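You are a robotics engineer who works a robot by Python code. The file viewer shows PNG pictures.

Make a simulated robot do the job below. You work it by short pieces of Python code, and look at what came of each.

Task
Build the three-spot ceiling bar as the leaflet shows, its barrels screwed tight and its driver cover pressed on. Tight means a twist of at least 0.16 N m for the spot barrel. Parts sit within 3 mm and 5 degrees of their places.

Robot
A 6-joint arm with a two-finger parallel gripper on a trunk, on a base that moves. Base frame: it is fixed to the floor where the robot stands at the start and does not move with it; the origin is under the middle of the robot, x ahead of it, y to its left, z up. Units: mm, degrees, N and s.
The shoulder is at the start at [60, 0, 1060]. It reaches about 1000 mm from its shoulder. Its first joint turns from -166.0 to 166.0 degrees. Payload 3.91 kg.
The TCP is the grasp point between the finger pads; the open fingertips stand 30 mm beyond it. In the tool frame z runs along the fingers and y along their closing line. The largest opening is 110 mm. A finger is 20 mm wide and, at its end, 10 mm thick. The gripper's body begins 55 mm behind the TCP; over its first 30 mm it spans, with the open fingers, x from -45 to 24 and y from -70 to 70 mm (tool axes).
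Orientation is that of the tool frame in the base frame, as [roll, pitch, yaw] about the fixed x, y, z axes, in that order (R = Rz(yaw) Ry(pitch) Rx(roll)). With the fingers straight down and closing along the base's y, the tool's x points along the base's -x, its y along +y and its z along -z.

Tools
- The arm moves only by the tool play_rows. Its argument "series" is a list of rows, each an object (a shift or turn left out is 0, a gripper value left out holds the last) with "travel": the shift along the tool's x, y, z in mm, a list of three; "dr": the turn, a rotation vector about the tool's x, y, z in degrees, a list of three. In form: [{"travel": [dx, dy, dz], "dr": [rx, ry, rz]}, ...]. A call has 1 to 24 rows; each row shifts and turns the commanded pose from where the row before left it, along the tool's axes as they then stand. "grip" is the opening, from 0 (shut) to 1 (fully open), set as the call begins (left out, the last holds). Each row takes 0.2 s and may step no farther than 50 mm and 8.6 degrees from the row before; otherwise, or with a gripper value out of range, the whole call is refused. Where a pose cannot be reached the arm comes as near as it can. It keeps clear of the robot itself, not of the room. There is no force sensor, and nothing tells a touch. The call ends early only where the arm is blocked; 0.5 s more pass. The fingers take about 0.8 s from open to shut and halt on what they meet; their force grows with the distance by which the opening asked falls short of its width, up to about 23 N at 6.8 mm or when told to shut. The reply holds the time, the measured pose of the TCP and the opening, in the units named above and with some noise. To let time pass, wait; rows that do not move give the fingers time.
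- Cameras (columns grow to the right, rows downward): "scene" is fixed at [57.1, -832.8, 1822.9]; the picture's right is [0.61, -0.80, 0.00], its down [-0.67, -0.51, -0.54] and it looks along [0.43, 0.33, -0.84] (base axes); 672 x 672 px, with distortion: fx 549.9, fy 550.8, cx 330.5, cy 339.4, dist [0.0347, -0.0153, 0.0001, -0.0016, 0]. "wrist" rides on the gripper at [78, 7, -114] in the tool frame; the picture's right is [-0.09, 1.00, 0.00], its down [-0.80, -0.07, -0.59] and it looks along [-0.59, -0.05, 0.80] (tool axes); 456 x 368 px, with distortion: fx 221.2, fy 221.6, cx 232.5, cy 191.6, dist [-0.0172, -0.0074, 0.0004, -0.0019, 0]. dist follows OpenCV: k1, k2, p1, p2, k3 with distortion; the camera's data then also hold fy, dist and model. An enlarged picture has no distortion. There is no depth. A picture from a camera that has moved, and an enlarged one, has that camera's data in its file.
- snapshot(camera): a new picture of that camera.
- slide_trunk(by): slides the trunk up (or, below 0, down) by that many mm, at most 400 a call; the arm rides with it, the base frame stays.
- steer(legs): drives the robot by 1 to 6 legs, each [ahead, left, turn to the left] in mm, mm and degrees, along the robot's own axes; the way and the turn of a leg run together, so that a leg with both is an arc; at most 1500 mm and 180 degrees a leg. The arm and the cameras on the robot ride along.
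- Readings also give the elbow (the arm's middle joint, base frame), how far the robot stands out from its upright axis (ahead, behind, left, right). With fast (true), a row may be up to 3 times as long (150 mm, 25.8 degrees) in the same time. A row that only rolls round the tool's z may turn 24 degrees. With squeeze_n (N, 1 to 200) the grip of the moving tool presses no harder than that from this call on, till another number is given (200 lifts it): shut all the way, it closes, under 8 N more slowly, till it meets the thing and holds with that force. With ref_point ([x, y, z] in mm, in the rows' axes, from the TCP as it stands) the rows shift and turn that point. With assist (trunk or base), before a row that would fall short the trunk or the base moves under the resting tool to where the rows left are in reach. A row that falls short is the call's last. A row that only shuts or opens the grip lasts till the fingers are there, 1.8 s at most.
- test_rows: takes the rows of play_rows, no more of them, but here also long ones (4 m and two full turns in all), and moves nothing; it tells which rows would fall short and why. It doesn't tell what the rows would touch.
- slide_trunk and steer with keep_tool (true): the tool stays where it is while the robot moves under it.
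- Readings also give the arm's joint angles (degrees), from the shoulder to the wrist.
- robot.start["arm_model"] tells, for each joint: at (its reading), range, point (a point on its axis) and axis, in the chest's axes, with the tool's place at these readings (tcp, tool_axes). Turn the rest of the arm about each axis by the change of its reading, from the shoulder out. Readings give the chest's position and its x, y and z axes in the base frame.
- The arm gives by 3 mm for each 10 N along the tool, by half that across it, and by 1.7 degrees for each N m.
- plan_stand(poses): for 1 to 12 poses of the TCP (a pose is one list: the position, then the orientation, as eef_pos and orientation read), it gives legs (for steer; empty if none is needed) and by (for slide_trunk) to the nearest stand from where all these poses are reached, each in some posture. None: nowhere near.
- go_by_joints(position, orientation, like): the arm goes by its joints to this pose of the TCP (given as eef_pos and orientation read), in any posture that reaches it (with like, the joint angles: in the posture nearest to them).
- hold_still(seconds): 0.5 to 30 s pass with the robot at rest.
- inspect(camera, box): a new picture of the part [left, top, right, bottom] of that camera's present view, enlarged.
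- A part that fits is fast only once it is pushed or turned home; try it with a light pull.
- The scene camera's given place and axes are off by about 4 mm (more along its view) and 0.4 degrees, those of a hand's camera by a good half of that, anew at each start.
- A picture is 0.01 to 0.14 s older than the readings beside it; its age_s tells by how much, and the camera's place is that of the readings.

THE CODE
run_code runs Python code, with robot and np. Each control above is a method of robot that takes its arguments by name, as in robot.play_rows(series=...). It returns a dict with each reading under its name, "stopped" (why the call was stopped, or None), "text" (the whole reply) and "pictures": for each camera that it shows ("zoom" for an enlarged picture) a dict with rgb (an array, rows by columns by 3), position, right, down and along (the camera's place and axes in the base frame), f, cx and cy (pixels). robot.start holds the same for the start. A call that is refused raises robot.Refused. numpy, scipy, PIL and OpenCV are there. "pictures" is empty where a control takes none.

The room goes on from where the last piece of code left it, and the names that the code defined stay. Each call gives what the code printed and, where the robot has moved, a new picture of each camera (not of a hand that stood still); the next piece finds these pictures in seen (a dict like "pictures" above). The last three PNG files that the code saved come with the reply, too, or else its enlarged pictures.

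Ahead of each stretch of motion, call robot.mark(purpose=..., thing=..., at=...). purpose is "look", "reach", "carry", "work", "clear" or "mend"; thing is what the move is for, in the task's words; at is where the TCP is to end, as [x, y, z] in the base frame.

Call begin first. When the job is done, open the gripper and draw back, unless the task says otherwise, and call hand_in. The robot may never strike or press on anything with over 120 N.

Request:
begin()

```text
The code runs in /workdir/runs/start0.
clock: 0.0
eef_pos: [406.7, 50.2, 1120.0]
orientation: [-180.0, -0.1, 180.0]
gripper_width: 110.5
joint angles: [-19.0, 9.4, 0.0, 99.9, 0.0, 70.7, 19.0]
elbow: [78.7, 8.3, 1492.1]
trunk travel left (down, up): [-475.0, 65.0]
robot x, y, heading: [-0.9, -1.2, -0.1]
stands out: [453.0, 280.0, 280.0, 280.0]
chest position: [-0.5, 1.7, 1059.7]
chest axes: [[1.0, 0.0, -0.0003], [0.0, 1.0, -0.0002], [0.0003, 0.0002, 1.0]]
at 0 s; pictures: scene, wrist
```

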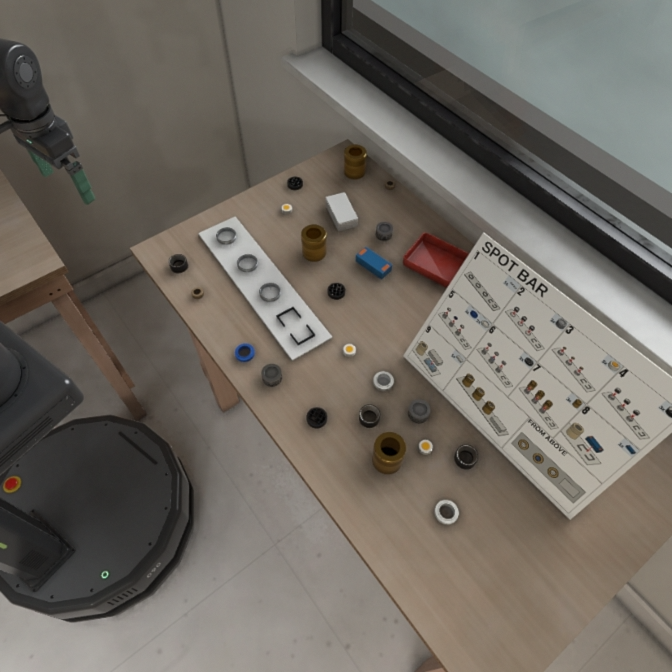

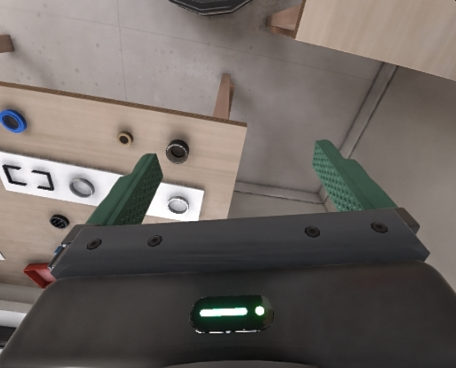

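```python
import cv2
from PIL import Image
print(robot.start.keys())
print(robot.start['arm_model'])
for k,v in robot.start['pictures'].items():
    print(k,{a:b for a,b in v.items() if a!='rgb'})
r=robot.inspect(camera='scene',box=[400,225,672,520])
print(r['text'])
z=r['pictures']['zoom']; print(z['rgb'].shape,{a:b for a,b in z.items() if a!='rgb'})
```

```text
dict_keys(['stopped', 'text', 'clock', 'eef_pos', 'orientation', 'gripper_width', 'joint angles', 'elbow', 'trunk travel left (down, up)', 'robot x, y, heading', 'stands out', 'chest position', 'chest axes', 'pictures', 'arm_model'])
{'at': [-19.0, 9.36, 0.0, 99.94, 0.0, 70.71, 18.99], 'range': [[-164.0, 164.0], [-84.0, 118.0], [0.0, 0.0], [2.0, 152.0], [-164.0, 164.0], [-115.0, 115.0], [-172.0, 172.0]], 'point': [[59.7, -0.2, -179.9], [59.7, -0.2, 0.1], [79.5, 6.6, 127.4], [79.0, 6.4, 432.6], [166.2, 36.5, 347.3], [405.9, 50.1, 266.5], [405.9, 50.1, 196.5]], 'axis': [[0.0003, 0.0002, -1.0], [-0.3255, 0.9455, 0.0001], [0.0, 0.0, 0.0], [-0.3255, 0.9455, 0.0001], [0.8925, 0.3073, -0.3301], [-0.3255, 0.9455, 0.0], [0.0002, 0.0001, -1.0]], 'slides': [False, False, False, False, False, False, False], 'tcp': [405.9, 50.1, 61.5], 'tool_axes': [[-1.0, -0.0001, -0.0002], [-0.0001, 1.0, 0.0001], [0.0002, 0.0001, -1.0]]}
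scene {'position': array([  57.1, -832.8, 1822.9]), 'right': array([ 0.6067, -0.795 ,  0.    ]), 'down': array([-0.6698, -0.5111, -0.5386]), 'along': array([ 0.4282,  0.3268, -0.8426]), 'f': 549.9, 'cx': 330.5, 'cy': 339.4, 'fy': 550.8, 'dist': array([ 0.0347, -0.0153,  0.0001, -0.0016,  0.    ]), 'model': 'radial', 'age_s': 0.042}
wrist {'position': array([ 328.8,   57.1, 1234.6]), 'right': array([0.0864, 0.9962, 0.    ]), 'down': array([ 0.8009, -0.0696,  0.5948]), 'along': array([ 0.5926, -0.0514, -0.8039]), 'f': 221.2, 'cx': 232.5, 'cy': 191.6, 'fy': 221.6, 'dist': array([-0.0172, -0.0074,  0.0004, -0.0019,  0.    ]), 'model': 'radial', 'age_s': 0.051}
2.29 times; it has an f, cx and cy of its own
(672, 672, 3) {'position': array([  57.1, -832.8, 1822.9]), 'right': array([ 0.6067, -0.795 ,  0.    ]), 'down': array([-0.6698, -0.5111, -0.5386]), 'along': array([ 0.4282,  0.3268, -0.8426]), 'f': 1258.2, 'cx': -105.9, 'cy': 260.8, 'age_s': 0.042}
at 0 s; pictures: 002_zoom.png
```

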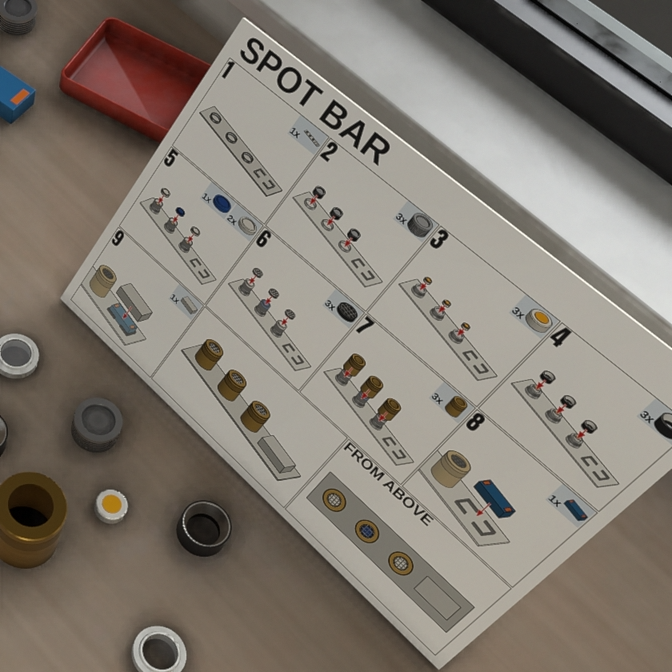

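```python
import os
def zoom(box,cam='scene'):
    r=robot.inspect(camera=cam,box=box)
    return r['pictures']['zoom']
def ray(c,u,v):
    pts=np.array([[[u,v]]],float)
    fy=c.get('fy',c['f'])
    if 'dist' in c and c['dist'] is not None:
        K=np.array([[c['f'],0,c['cx']],[0,fy,c['cy']],[0,0,1]])
        x,y=cv2.undistortPoints(pts,K,np.array(c['dist']))[0,0]
    else:
        x=(u-c['cx'])/c['f']; y=(v-c['cy'])/fy
    d=x*np.array(c['right'])+y*np.array(c['down'])+np.array(c['along'])
    return np.array(c['position']),d/np.linalg.norm(d)
def hit(c,u,v,z):
    o,d=ray(c,u,v); return o+d*(z-o[2])/d[2]
def proj(c,P):
    P=np.asarray(P,float); q=P-np.array(c['position'])
    Rm=np.array([c['right'],c['down'],c['along']])
    q=q@np.linalg.inv(Rm)
    x=q[...,0]/q[...,2]; y=q[...,1]/q[...,2]
    if 'dist' in c and c['dist'] is not None:
        k1,k2,p1,p2,k3=c['dist']; r2=x*x+y*y; m=1+k1*r2+k2*r2*r2+k3*r2**3
        x,y=x*m+2*p1*x*y+p2*(r2+2*x*x), y*m+p1*(r2+2*y*y)+2*p2*x*y
    return np.stack([c['f']*x+c['cx'],c.get('fy',c['f'])*y+c['cy']],-1)
S0=robot.start['pictures']['scene']; W0=robot.start['pictures']['wrist']
# leaflet mosaic
zs=[]
for x0 in (395,490,560):
    for y0 in (225,325,415):
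        zs.append(zoom([x0,y0,x0+112,y0+112]))
print([ (z['f'],z['cx'],z['cy']) for z in zs])
# mosaic in undistorted 6x image
f=S0['f']*6
Wd,Hd=1900,1900; ox,oy=395-10,225-10
uu,vv=np.meshgrid(np.arange(Wd),np.arange(Hd))
xn=(uu/6+ox-S0['cx'])/S0['f']; yn=(vv/6+oy-S0['cy'])/S0['f']
M=np.zeros((Hd,Wd,3),np.uint8)
for z in zs:
    mx=(xn*z['f']+z['cx']).astype(np.float32); my=(yn*z['f']+z['cy']).astype(np.float32)
    w=cv2.remap(z['rgb'],mx,my,cv2.INTER_LINEAR)
    m=(mx>2)&(mx<669)&(my>2)&(my<669)
    M[m]=w[m]
Image.fromarray(M).save('leaf.png')
```

```text
[(3306.3, -387.5, 686.0), (3306.3, -387.7, 86.5), (3306.3, -387.0, -451.2), (3315.9, -958.3, 686.5), (3315.9, -958.3, 86.3), (3320.8, -958.7, -453.1), (3323.2, -1378.1, 686.5), (3320.8, -1377.1, 86.4), (3325.6, -1377.9, -452.3)]
at 0 s; pictures: leaf.png
```

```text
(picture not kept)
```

```python
def mosaic(box,cam='scene',step=96,size=112,sc=6,C=None):
    C=C or S0
    x0,y0,x1,y1=box
    Wd,Hd=int((x1-x0)*sc),int((y1-y0)*sc)
    uu,vv=np.meshgrid(np.arange(Wd),np.arange(Hd))
    xn=(uu/sc+x0-C['cx'])/C['f']; yn=(vv/sc+y0-C['cy'])/C['f']
    M=np.zeros((Hd,Wd,3),np.uint8)
    H,W=C['rgb'].shape[:2]
    for xa in range(x0-6,x1,step):
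        for ya in range(y0-6,y1,step):
            xa_=max(0,min(xa,W-size)); ya_=max(0,min(ya,H-size))
            z=zoom([xa_,ya_,xa_+size,ya_+size],cam)
            mx=(xn*z['f']+z['cx']).astype(np.float32); my=(yn*z['f']+z['cy']).astype(np.float32)
            w=cv2.remap(z['rgb'],mx,my,cv2.INTER_LINEAR)
            h_,w_=z['rgb'].shape[:2]
            m=(mx>2)&(mx<w_-3)&(my>2)&(my<h_-3)
            M[m]=w[m]
    return dict(rgb=M,position=z['position'],right=z['right'],down=z['down'],along=z['along'],f=C['f']*sc,cx=(C['cx']-x0)*sc,cy=(C['cy']-y0)*sc)
MA=mosaic([160,135,420,370]); MB=mosaic([225,325,495,535])
Image.fromarray(MA['rgb']).save('MA.png'); Image.fromarray(MB['rgb']).save('MB.png')
src=np.float32([[553,214],[1420,905],[1092,1780],[136,848]])
# outer-frame corners: TL, (3/4 along top), BR, BL
def inter(a,b,c,d):
    l1=np.cross([*a,1],[*b,1]); l2=np.cross([*c,1],[*d,1]); p=np.cross(l1,l2); return p[:2]/p[2]
TR=inter((553,214),(1420,905),(1092,1780),(1520,1403))
src=np.float32([[553,214],TR,[1092,1780],[136,848]])
Hh=cv2.getPerspectiveTransform(src,np.float32([[20,20],[1980,20],[1980,1300],[20,1300]]))
Image.fromarray(cv2.warpPerspective(M,Hh,(2000,1320),flags=cv2.INTER_CUBIC)).save('leaf2.png')
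```

```text
at 0 s; pictures: MA.png, MB.png, leaf2.png
```

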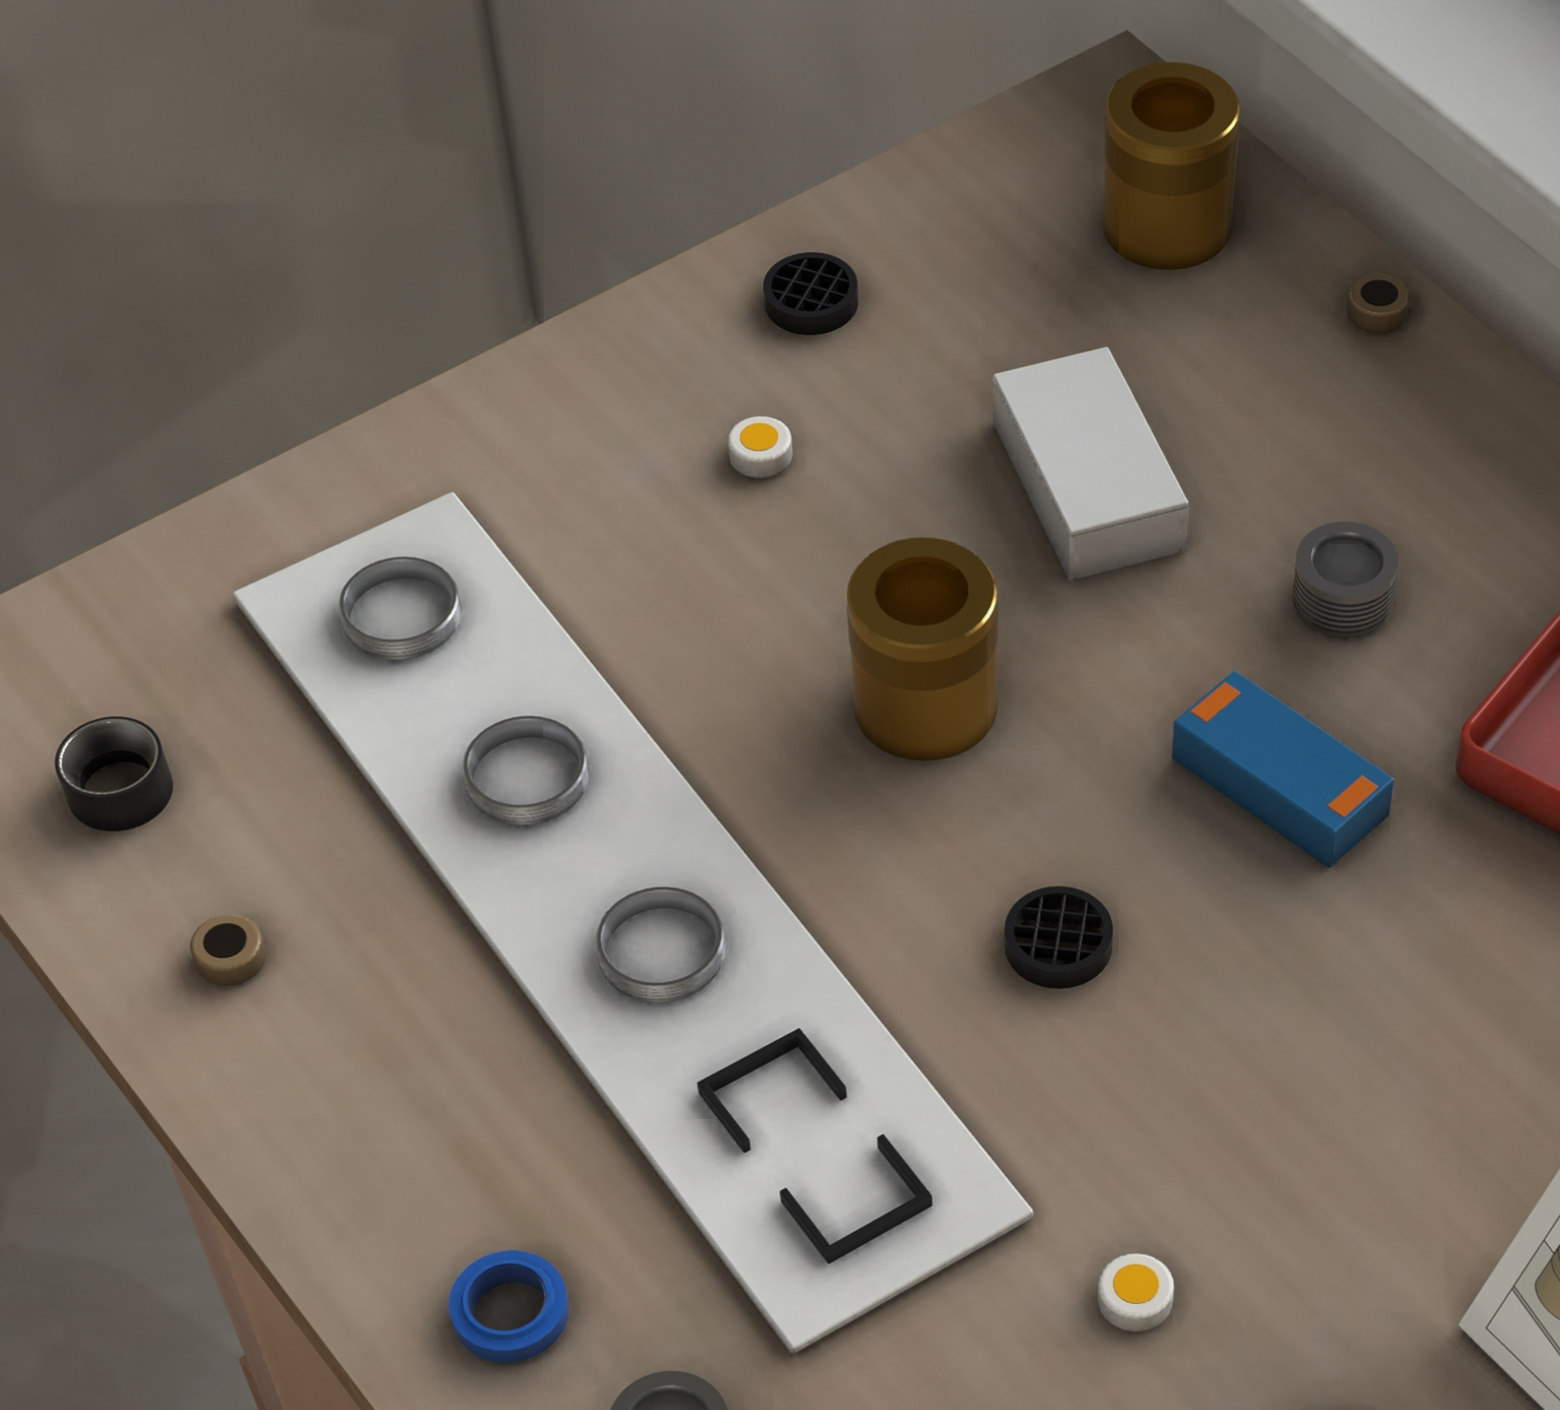

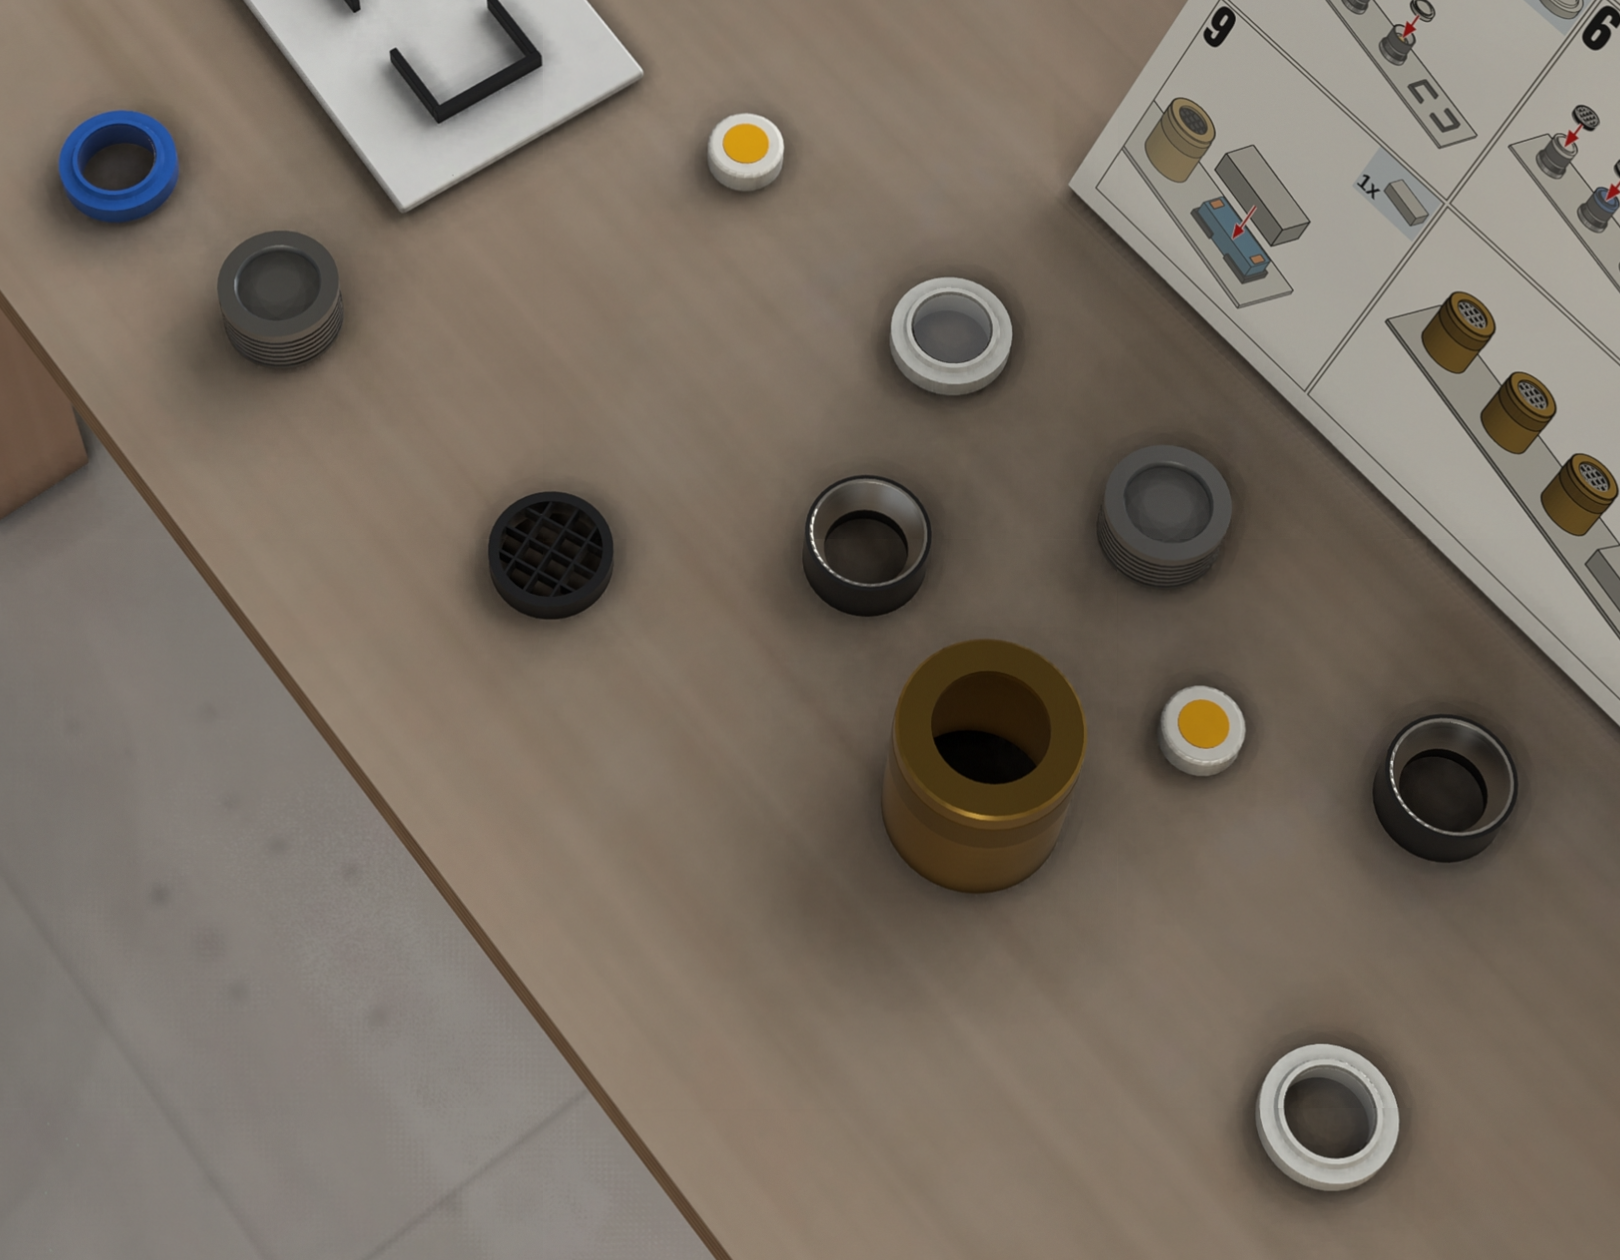

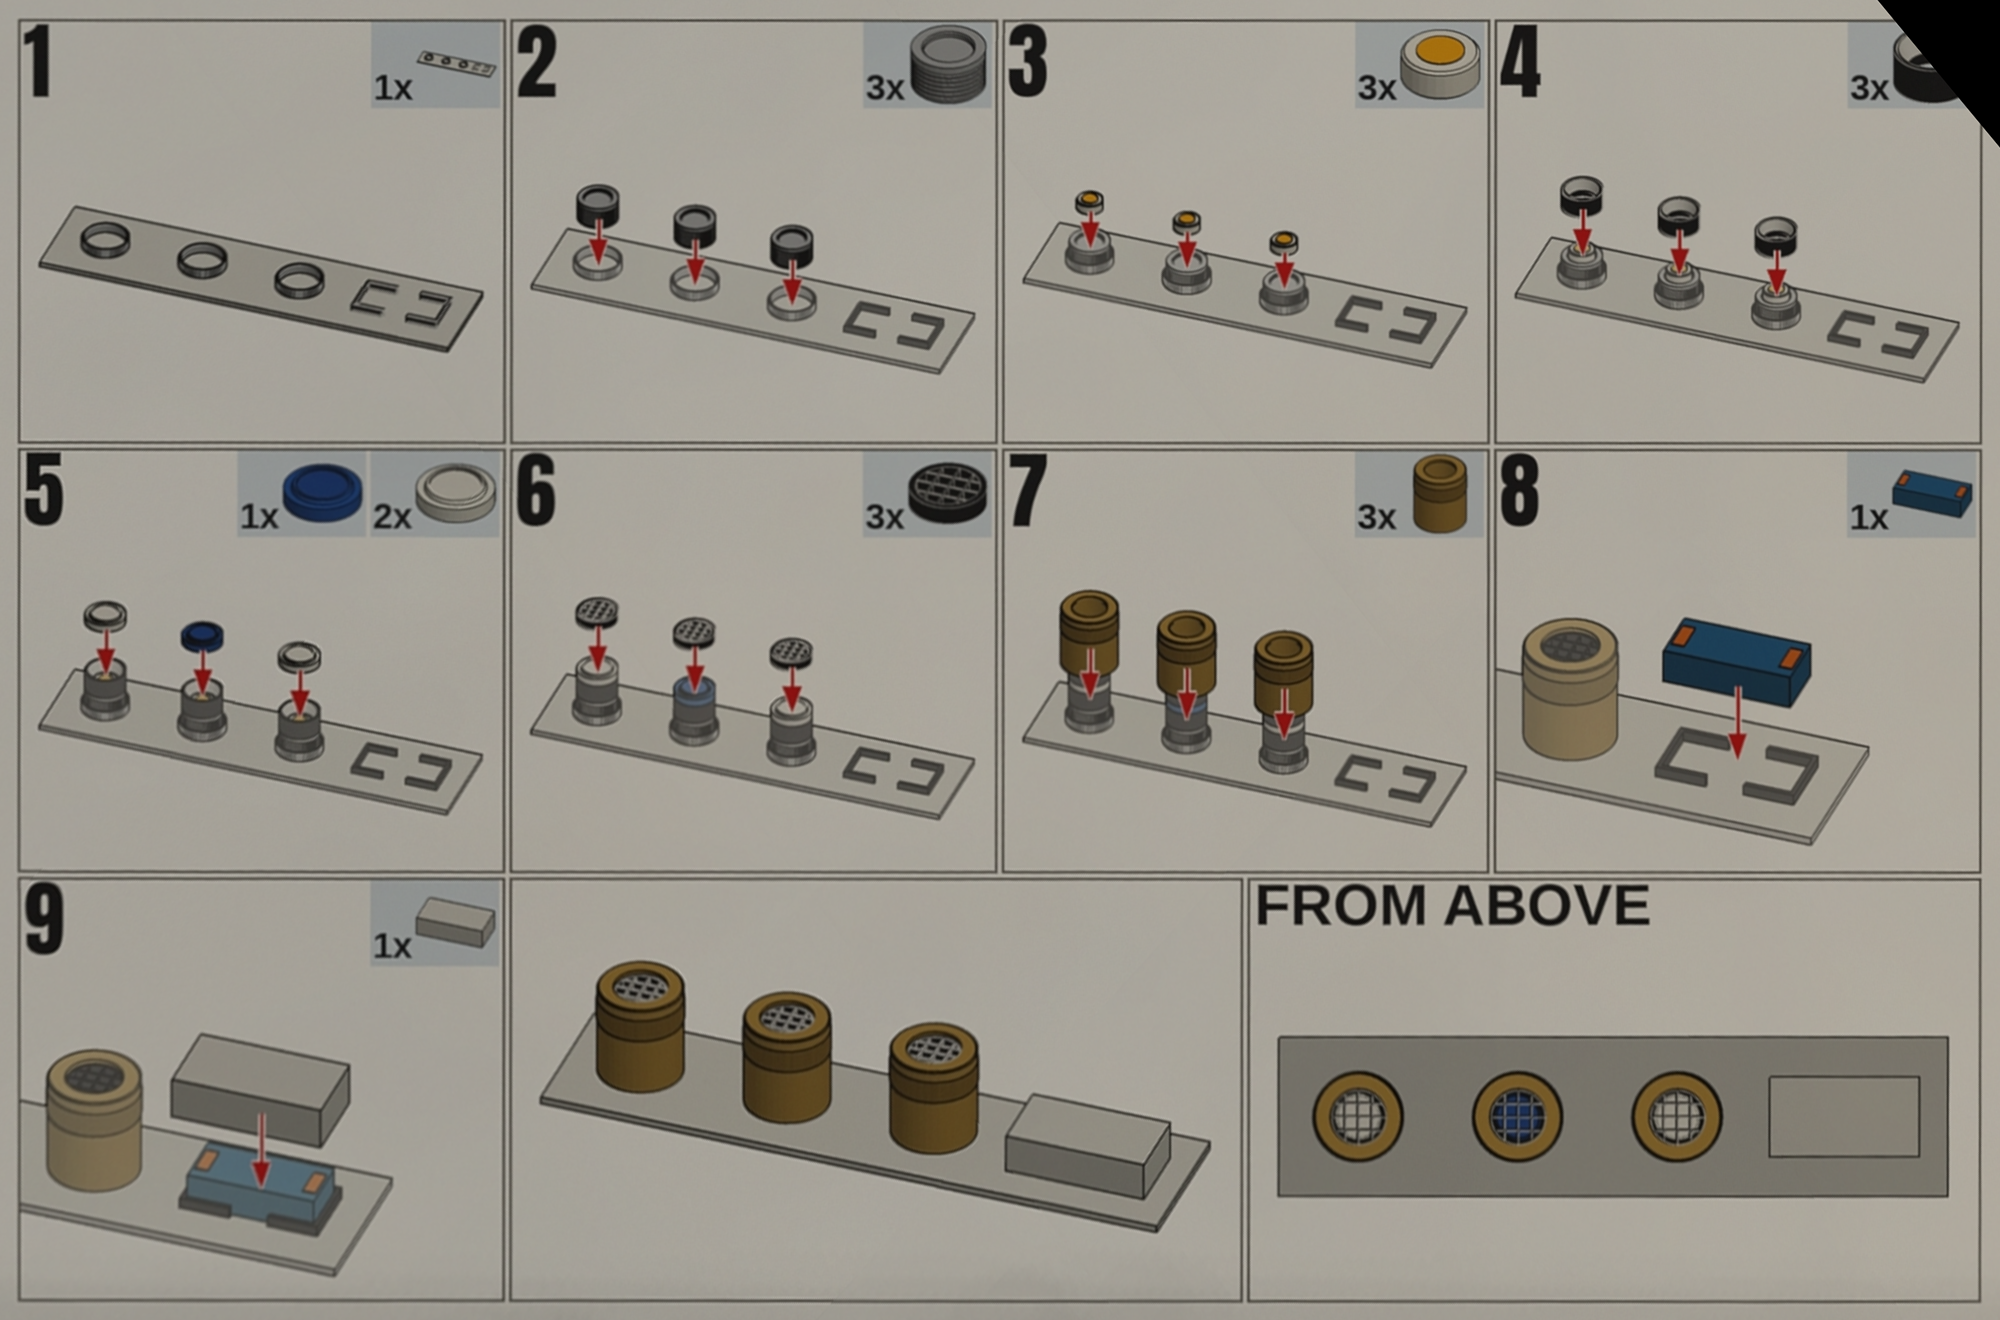

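```python
z=zoom([0,70,260,300],'wrist'); print(z['rgb'].shape,{a:b for a,b in z.items() if a!='rgb'})
MW=mosaic([0,80,260,300],'wrist',step=64,size=76,C=W0)
Image.fromarray(MW['rgb']).save('MW.png')
G0=zoom([0,105,112,217]); Image.fromarray(G0['rgb']).save('G0.png')
z=zoom([230,120,440,330],'wrist'); Image.fromarray(z['rgb']).save('z.png')
```

```text
(373, 456, 3) {'position': array([ 328.8,   57.1, 1234.6]), 'right': array([0.0864, 0.9962, 0.    ]), 'down': array([ 0.8009, -0.0696,  0.5948]), 'along': array([ 0.5926, -0.0514, -0.8039]), 'f': 345.4, 'cx': 393.6, 'cy': 197.5, 'age_s': 0.051}
at 0 s; pictures: MW.png, G0.png, z.png
```

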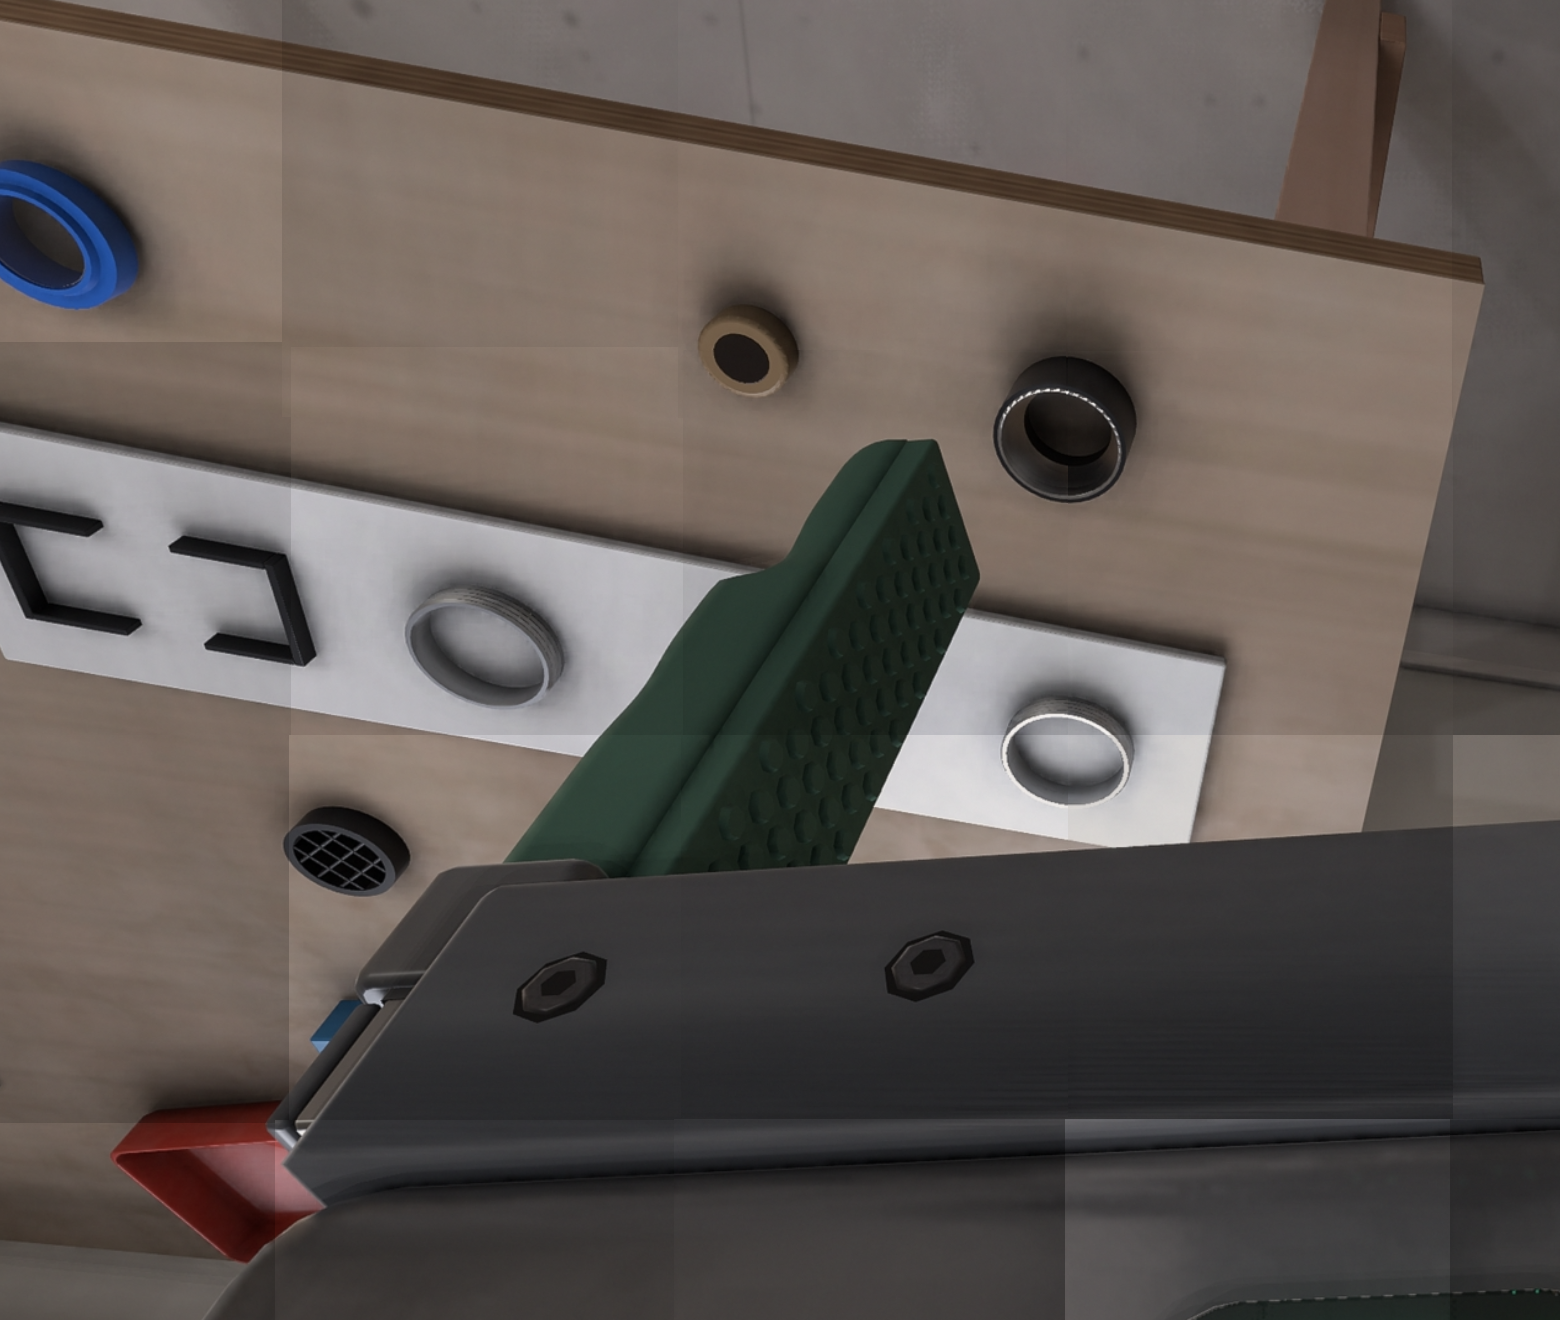

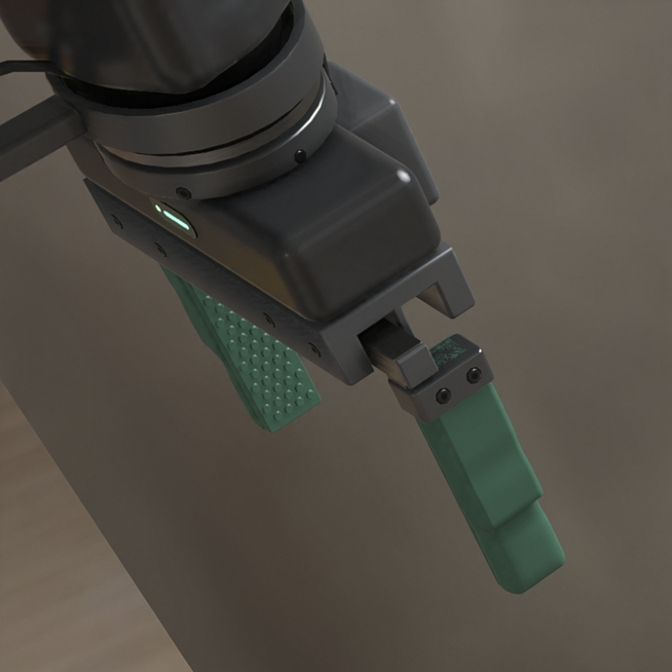

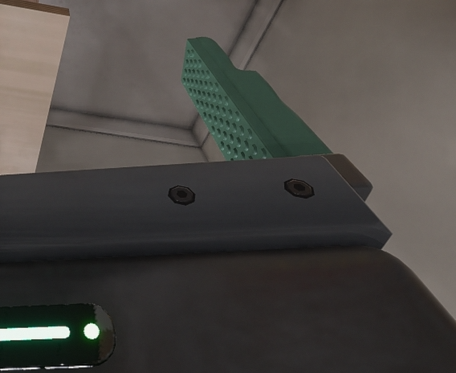

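```python
def tri(obs):
    A=np.zeros((3,3)); b=np.zeros(3); rs=[]
    for c,u,v in obs:
        o,d=ray(c,u,v); P=np.eye(3)-np.outer(d,d); A+=P; b+=P@o; rs.append((o,P))
    X=np.linalg.solve(A,b)
    return X,[round(float(np.linalg.norm(P@(X-o))),2) for o,P in rs]
np.set_printoptions(precision=2,suppress=True,linewidth=160)
pairs={'burnt':((225,940),(741,358)),'refl':((110,755),(1061,445)),'r1':((399,600),(1066,759)),'r3':((661,936),(479,654)),'grid':((1058,928),(342,860)),'pc':((235,594),(1224,664)),'br':((800,1030),(306,664)),'br2':((698,1084),(285,556))}
for k,(a,b) in pairs.items():
    print(k,*tri([(MA,*a),(MW,*b)]))
print('tc',*tri([(S0,131,248),(MW,1484,286)]))
print(robot.start['eef_pos'],robot.start['orientation'])
for P in ([406.7-10,50.2-55,1090],[406.7+10,50.2-55,1090],[406.7-10,50.2+55,1090],[406.7+10,50.2+55,1090]):
    print(P,proj(MW,P),proj(G0,P),proj(z,P))
```

```text
burnt [ 470.07 -150.94  860.48] [2.11, 2.11]
refl [502.65 -59.98 869.08] [1.85, 1.85]
r1 [628.82 -89.22 865.44] [1.65, 1.65]
r3 [ 565.77 -279.07  864.61] [1.61, 1.61]
grid [ 661.48 -388.74  857.6 ] [1.93, 1.93]
pc [598.14 -27.29 855.38] [2.05, 2.05]
br [ 566.42 -344.37  860.9 ] [2.18, 2.18]
br2 [ 526.42 -329.43  858.01] [1.25, 1.25]
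tc [473.29  71.29 846.36] [1.4, 1.4]
[406.7, 50.2, 1120.0] [-180.0, -0.1, 180.0]
[396.7, -4.799999999999997, 1090] [931.06 442.41] [519.08 577.36] [-87.91  61.41]
[416.7, -4.799999999999997, 1090] [976.51 582.06] [569.88 541.3 ] [-74.95 101.23]
[396.7, 105.2, 1090] [1858.54  368.22] [295.56 429.86] [176.6   40.25]
[416.7, 105.2, 1090] [1839.27  517.93] [346.44 396.17] [171.1   82.95]
at 0 s; pictures: none, as the robot has not moved
```

```python
def ortho(c,z,x0,x1,y0,y1,s=1.0,grid=100):
    # image: up = +x, left = +y
    H=int((x1-x0)*s); W=int((y1-y0)*s)
    jj,ii=np.meshgrid(np.arange(W),np.arange(H))
    P=np.stack([x1-ii/s,y1-jj/s,np.full(ii.shape,z,float)],-1)
    uv=proj(c,P).astype(np.float32)
    im=cv2.remap(c['rgb'],uv[...,0],uv[...,1],cv2.INTER_CUBIC)
    if grid:
        for x in range(int(np.ceil(x0/grid))*grid,int(x1),grid):
            i=int((x1-x)*s); cv2.line(im,(0,i),(W,i),(0,255,255),1); cv2.putText(im,str(x),(2,i-2),0,0.45,(255,255,0),1)
        for y in range(int(np.ceil(y0/grid))*grid,int(y1),grid):
            j=int((y1-y)*s); cv2.line(im,(j,0),(j,H),(0,255,255),1); cv2.putText(im,str(y),(j+2,12),0,0.45,(255,255,0),1)
    return im
Image.fromarray(ortho(S0,849,-100,1200,-1300,300,0.9)).save('o.png')
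pix={'hsA':(MA,1346,560,22),'hsB':(MB,279,283,22),'hsC':(MB,1167,504,22),'ledA':(MA,759,437,11),'ledB':(MB,745,143,11),'ledC':(MB,1203,723,11),
'rfA':(MA,110,755,21),'rfB':(MB,868,530,21),'rfC':(MB,1452,775,21),'blue':(MB,116,157,11),'wA':(MB,952,328,11),'wB':(MB,1330,1110,11),
'gA':(MA,811,285,10),'gB':(MA,1058,928,10),'gC':(MB,551,545,10),'bA':(MA,1173,105,65),'bB':(MA,922,591,65),'bC':(MB,991,727,65),
'drv':(MA,1283,752,18),'cov':(MA,1090,440,24),'r1':(MA,399,600,15),'r2':(MA,526,761,15),'r3':(MA,661,936,15),'burA':(MA,225,940,11),'burB':(MA,1379,293,11)}
rough={k:hit(c,u,v,849+h) for k,(c,u,v,h) in pix.items()}
for k,v in rough.items(): print(k,v)
for n,p in dict(tc=(131,248),edge=(440,668),far=(347,140),lf1=(404,356),lf2=(570,518)).items(): print(n,hit(S0,*p,849))
for zz in (1000,1050,1100,1150): print(zz,hit(S0,484,233,zz),hit(S0,672,377,zz))
print('sill',hit(S0,287,61,950),hit(S0,287,61,1000))
```

```text
hsA [ 865.09 -375.93  871.  ]
hsB [ 408.82 -417.47  871.  ]
hsC [ 518.66 -693.33  871.  ]
ledA [ 785.49 -141.12  860.  ]
ledB [ 551.42 -503.81  860.  ]
ledC [ 467.87 -740.38  860.  ]
rfA [500.18 -61.4  870.  ]
rfB [ 454.25 -623.    870.  ]
rfC [ 495.14 -810.06  870.  ]
blue [ 416.5  -336.27  860.  ]
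wA [ 535.05 -600.81  860.  ]
wB [ 389.51 -832.52  860.  ]
gA [ 869.06 -100.06  859.  ]
gB [ 658.36 -390.13  859.  ]
gC [ 393.32 -543.34  859.  ]
bA [ 998.93 -192.86  914.  ]
bB [ 719.66 -279.79  914.  ]
bC [ 406.38 -697.2   914.  ]
drv [ 772.08 -410.99  867.  ]
cov [ 855.3  -257.62  873.  ]
r1 [627.8  -89.11 864.  ]
r2 [ 596.56 -184.07  864.  ]
r3 [ 564.27 -279.29  864.  ]
burA [ 467.99 -151.08  860.  ]
burB [1010.12 -294.86  860.  ]
tc [470.65  68.46 849.  ]
edge [ 185.28 -943.59  849.  ]
far [1090.4 -101.1  849. ]
lf1 [ 611.75 -600.17  849.  ]
lf2 [  512.64 -1007.01   849.  ]
1000 [ 865.93 -605.79 1000.  ] [  765.45 -1017.69  1000.  ]
1050 [ 816.78 -619.58 1050.  ] [  722.41 -1006.45  1050.  ]
1100 [ 767.64 -633.38 1100.  ] [ 679.37 -995.22 1100.  ]
1150 [ 718.49 -647.17 1150.  ] [ 636.33 -983.98 1150.  ]
sill [1149.79  150.8   950.  ] [1087.2    94.46 1000.  ]
at 0 s; pictures: o.png
```

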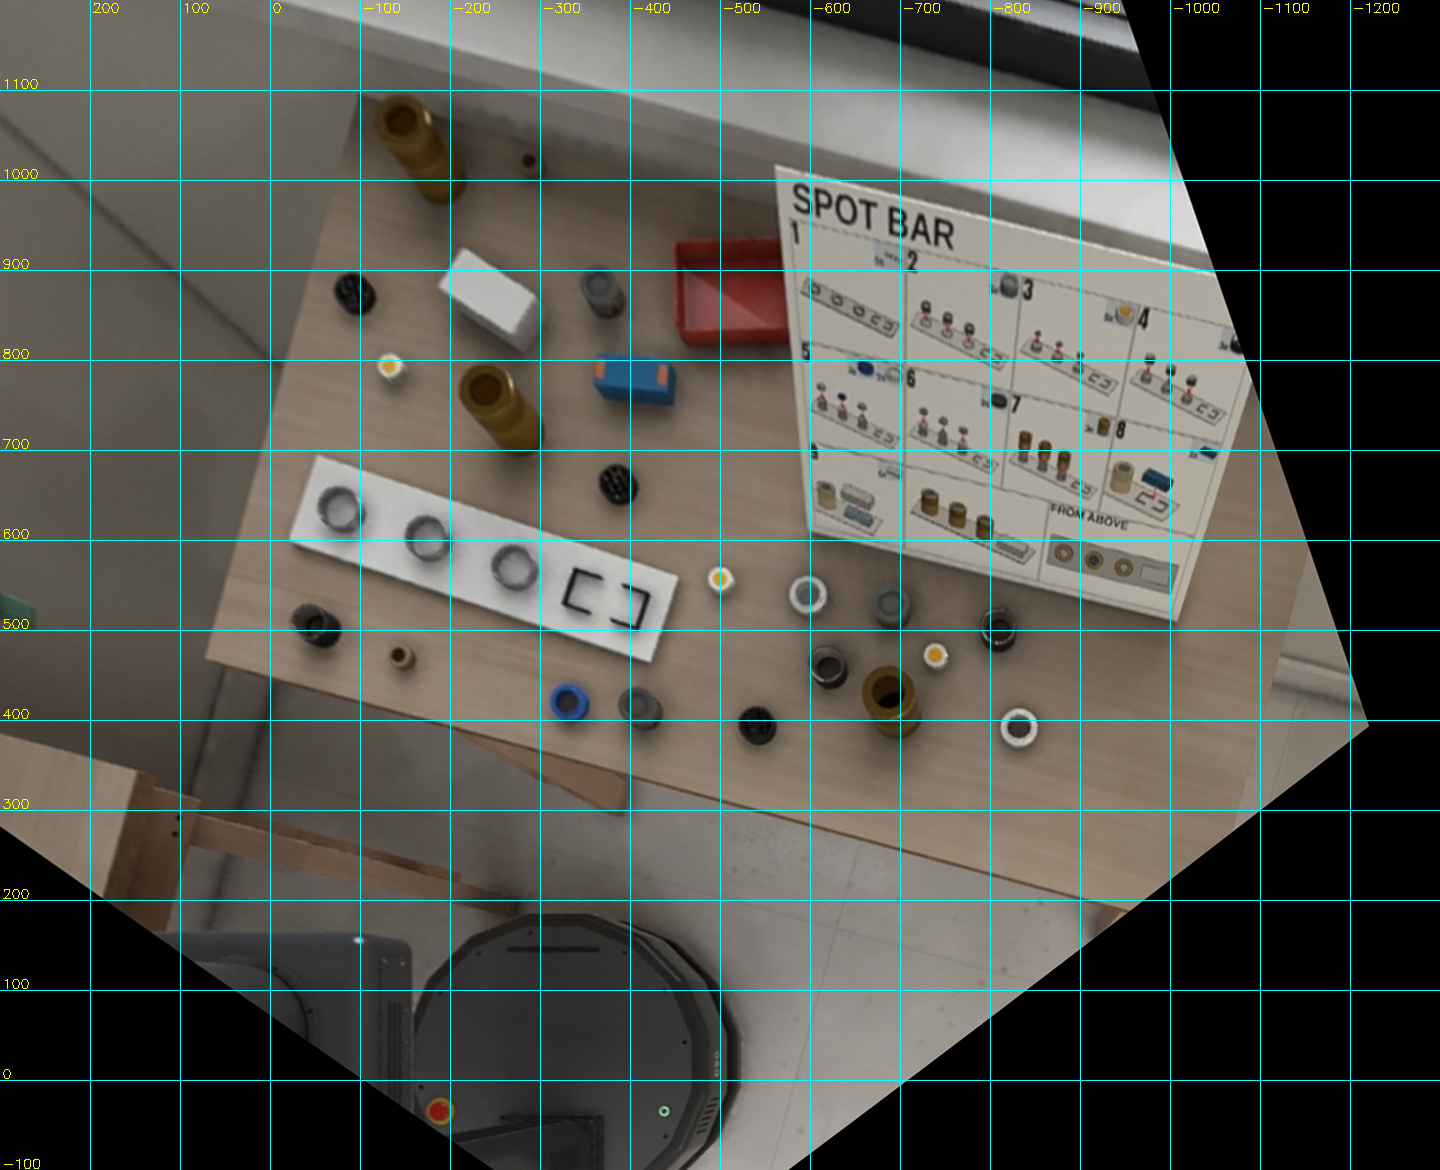

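```python
z1=zoom([0,280,260,540]); z2=zoom([180,0,340,130],'wrist')
Image.fromarray(z1['rgb']).save('z1.png'); Image.fromarray(z2['rgb']).save('z2.png')
z3=zoom([270,20,470,220]); Image.fromarray(z3['rgb']).save('z3.png')
th=np.radians(-15.7); U=np.array([np.cos(th),np.sin(th),0]); V=np.array([-np.sin(th),np.cos(th),0])
uv=lambda P:np.array([P@U,P@V,P[2]])
for p in [(222,410),(238,402)]: print('leg',uv(hit(S0,*p,0)))
for p in [(222,74),(229,74)]: print('legw',uv(hit(W0,*p,0)))
for p in [(135,418),(146,412)]: print('leg2',hit(S0,*p,0))
for p in [(268,20),(268,28)]: print('leg2w',hit(W0,*p,0))
print('tab2',tri([(S0,66,268),(W0,296,38)]))
for k,v in rough.items(): print(k,uv(v))
```

```text
leg [483.95 139.04   0.  ]
leg [547.04 131.53   0.  ]
legw [489.88 126.96   0.  ]
legw [483.31 161.37   0.  ]
leg2 [292.92 228.61   0.  ]
leg2 [332.62 215.1    0.  ]
leg2w [306.14 219.2    0.  ]
leg2w [335.68 219.15   0.  ]
tab2 (array([345.74, 151.77, 835.12]), [0.95, 0.95])
hsA [ 934.54 -127.81  871.  ]
hsB [ 506.54 -291.27  871.  ]
hsC [ 686.93 -527.11  871.  ]
ledA [794.37  76.69 860.  ]
ledB [ 667.18 -335.8   860.  ]
ledC [ 650.76 -586.16  860.  ]
rfA [498.14  76.24 870.  ]
rfB [ 605.89 -476.84  870.  ]
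rfC [ 695.87 -645.85  870.  ]
blue [ 491.96 -211.02  860.  ]
wA [ 677.67 -433.61  860.  ]
wB [ 600.26 -696.06  860.  ]
gA [863.71 138.84 859.  ]
gB [ 739.37 -197.42  859.  ]
gC [ 525.67 -416.63  859.  ]
bA [1013.85   84.64  914.  ]
bB [768.52 -74.61 914.  ]
bC [ 579.88 -561.23  914.  ]
drv [ 854.49 -186.73  867.  ]
cov [893.1  -16.57 873.  ]
r1 [628.49  84.1  864.  ]
r2 [624.11 -15.78 864.  ]
r3 [ 618.8  -116.18  864.  ]
burA [491.41 -18.81 860.  ]
burB [1052.22  -10.52  860.  ]
at 0 s; pictures: z1.png, z2.png, z3.png
```

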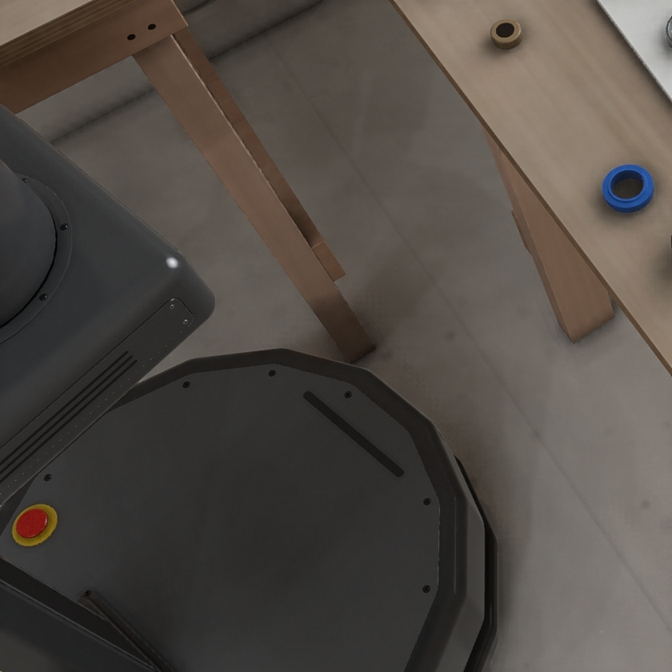

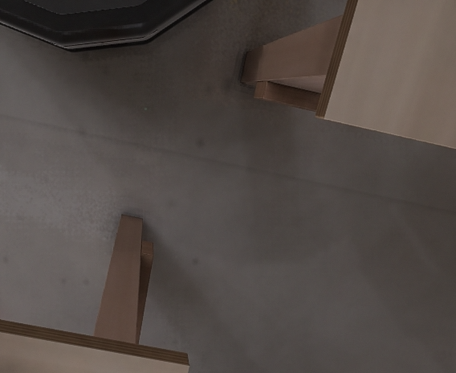

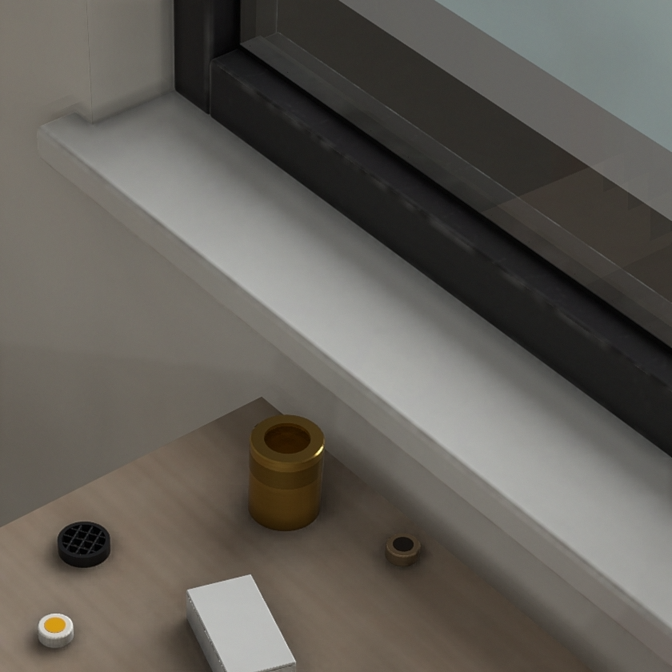

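```python
from scipy.spatial.transform import Rotation as Rot
from scipy.optimize import least_squares
AM=robot.start['arm_model']
def fk(q,chest=np.zeros(3),hd=0):
    T=np.eye(4)
    pts=[]
    for i in range(7):
        a=np.array(AM['axis'][i]); p=np.array(AM['point'][i])
        pts.append(T[:3,:3]@p+T[:3,3])
        if np.linalg.norm(a)<.5: continue
        Rm=Rot.from_rotvec(a/np.linalg.norm(a)*np.radians(q[i]-AM['at'][i])).as_matrix()
        Ti=np.eye(4); Ti[:3,:3]=Rm; Ti[:3,3]=p-Rm@p
        T=T@Ti
    Rz=Rot.from_euler('z',hd,degrees=True).as_matrix()
    return Rz@(T[:3,:3]@np.array(AM['tcp'])+T[:3,3])+chest, Rz@T[:3,:3]@np.array(AM['tool_axes']).T,[Rz@p+chest for p in pts]
def Rdown(psi):
    # psi: heading of the hand (direction of tool -x) in degrees
    return Rot.from_euler('xyz',[180,0,180+psi],degrees=True).as_matrix()
def ik(P,Rm,chest,hd,q0=None):
    q0=np.array(AM['at'] if q0 is None else q0,float); idx=[0,1,3,4,5,6]
    def f(x):
        q=q0.copy(); q[idx]=x; p,R_,_=fk(q,chest,hd)
        return np.r_[p-P,200*Rot.from_matrix(R_@Rm.T).as_rotvec()]
    s=least_squares(f,q0[idx],bounds=(np.array(AM['range'])[idx,0],np.array(AM['range'])[idx,1]))
    q=q0.copy(); q[idx]=s.x
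    return q,np.linalg.norm(s.fun)
ch=215*U-90*V+np.array([0,0,1060]); print(ch)
for k,v in rough.items():
    for dz in (20,120):
        q,e=ik(v+[0,0,dz],Rdown(-15.7),ch,-15.7); print(k,dz,q,round(e,1))
print(robot.plan_stand(poses=[[*(rough[k]+[0,0,dz]),180,0,164.3] for k in ('bA','wB','rfC','blue','rfA','hsB') for dz in (10,110)])['text'])
```

```text
[ 182.62 -144.82 1060.  ]
hsA 20 [-2.4  62.59  0.   54.16 -0.01 63.27  2.4 ] 0.0
hsA 120 [-2.4  55.53  0.   50.76 -0.01 73.73  2.4 ] 0.0
hsB 20 [ 28.67  33.9    0.   121.97  -0.04  24.14 -28.63] 0.0
hsB 120 [ 28.66  17.32   0.   117.6   -0.02  45.1  -28.65] 0.0
hsC 20 [ 40.43  56.11   0.    68.47  -0.02  55.43 -40.42] 0.0
hsC 120 [ 40.43  48.07   0.    65.31  -0.02  66.63 -40.42] 0.0
ledA 20 [-24.66  52.13   0.    80.05  -0.    47.84  24.66] 0.0
ledA 120 [-24.66  42.9    0.    77.32   0.    59.8   24.66] 0.0
ledB 20 [ 23.94  45.56   0.    95.69  -0.02  38.77 -23.92] 0.0
ledB 120 [ 23.94  34.5    0.    92.81  -0.02  52.71 -23.93] 0.0
ledC 20 [ 46.81  59.28   0.    63.7   -0.02  57.03 -46.8 ] 0.0
ledC 120 [ 46.81  51.37   0.    60.9   -0.02  67.74 -46.81] 0.0
rfA 20 [-50.19  32.65   0.   126.55   0.02  20.83  50.17] 0.0
rfA 120 [-50.19  14.3    0.   121.86   0.01  43.87  50.18] 0.0
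rfB 20 [ 42.06  47.98   0.    87.09  -0.02  44.94 -42.04] 0.0
rfB 120 [ 42.05  38.22   0.    83.95  -0.02  57.84 -42.04] 0.0
rfC 20 [ 47.47  67.22   0.    44.17  -0.02  68.62 -47.47] 0.0
rfC 120 [ 47.47  60.73   0.    40.47  -0.02  78.8  -47.47] 0.0
blue 20 [ 13.88  33.65   0.   131.61  -0.06  14.76 -13.82] 0.0
blue 120 [ 13.87  12.42   0.   126.98  -0.02  40.61 -13.86] 0.0
wA 20 [ 33.36  50.73   0.    83.29  -0.02  45.99 -33.35] 0.0
wA 120 [ 33.36  41.18   0.    80.55  -0.02  58.29 -33.35] 0.0
wB 20 [ 56.31  66.74   0.    47.04  -0.02  66.22 -56.3 ] 0.0
wB 120 [ 56.3   59.87   0.    43.89  -0.02  76.24 -56.3 ] 0.0
gA 20 [-27.17  60.39   0.    61.44   0.    58.2   27.16] 0.0
gA 120 [-27.17  52.62   0.    58.65   0.    68.75  27.16] 0.0
gB 20 [ 5.14 46.71  0.   93.18 -0.02 40.13 -5.13] 0.0
gB 120 [ 5.13 35.98  0.   90.37 -0.01 53.67 -5.13] 0.0
gC 20 [ 43.33  42.12   0.   104.69  -0.03  33.19 -43.31] 0.0
gC 120 [ 43.33  29.57   0.   101.65  -0.02  48.78 -43.31] 0.0
bA 20 [-18.23  75.     0.    19.96  -0.    85.06  18.22] 0.0
bA 120 [-18.23  71.94   0.    10.51  -0.    97.57  18.22] 0.0
bB 20 [-9.39 42.07  0.   88.95 -0.01 49.    9.39] 0.0
bB 120 [-9.39 33.04  0.   84.17 -0.01 62.82  9.39] 0.0
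bC 20 [ 50.38  48.37   0.    75.94  -0.02  55.7  -50.38] 0.0
bC 120 [ 50.38  40.59   0.    71.24  -0.02  68.18 -50.38] 0.0
drv 20 [ 3.09 55.24  0.   71.32 -0.01 53.46 -3.08] 0.0
drv 120 [ 3.08 46.9   0.   68.32 -0.01 64.8  -3.08] 0.0
cov 20 [-12.8   58.2    0.    63.44  -0.    58.38  12.8 ] 0.0
cov 120 [-12.8   50.57   0.    60.15  -0.    69.31  12.8 ] 0.0
r1 20 [-35.73  40.32   0.   107.58   0.01  32.13  35.72] 0.0
r1 120 [-35.73  27.32   0.   104.25   0.01  48.45  35.72] 0.0
r2 20 [-22.53  38.     0.   113.81  -0.    28.21  22.53] 0.0
r2 120 [-22.53  23.59   0.   110.23  -0.    46.2   22.53] 0.0
r3 20 [ -6.57  37.28   0.   115.83  -0.02  26.91   6.58] 0.0
r3 120 [ -6.57  22.35   0.   112.15  -0.01  45.52   6.57] 0.0
burA 20 [-34.81  33.16   0.   134.92   0.01  11.94  34.81] 0.0
burA 120 [-34.81   9.93   0.   129.92   0.    40.17  34.81] 0.0
burB 20 [-10.63  83.93   0.     9.37  -0.    86.73  10.63] 0.0
burB 120 [-10.64  80.     0.     2.    -0.01  97.93  10.63] 0.4
legs: None
by: None
at 0 s; pictures: scene, wrist
```

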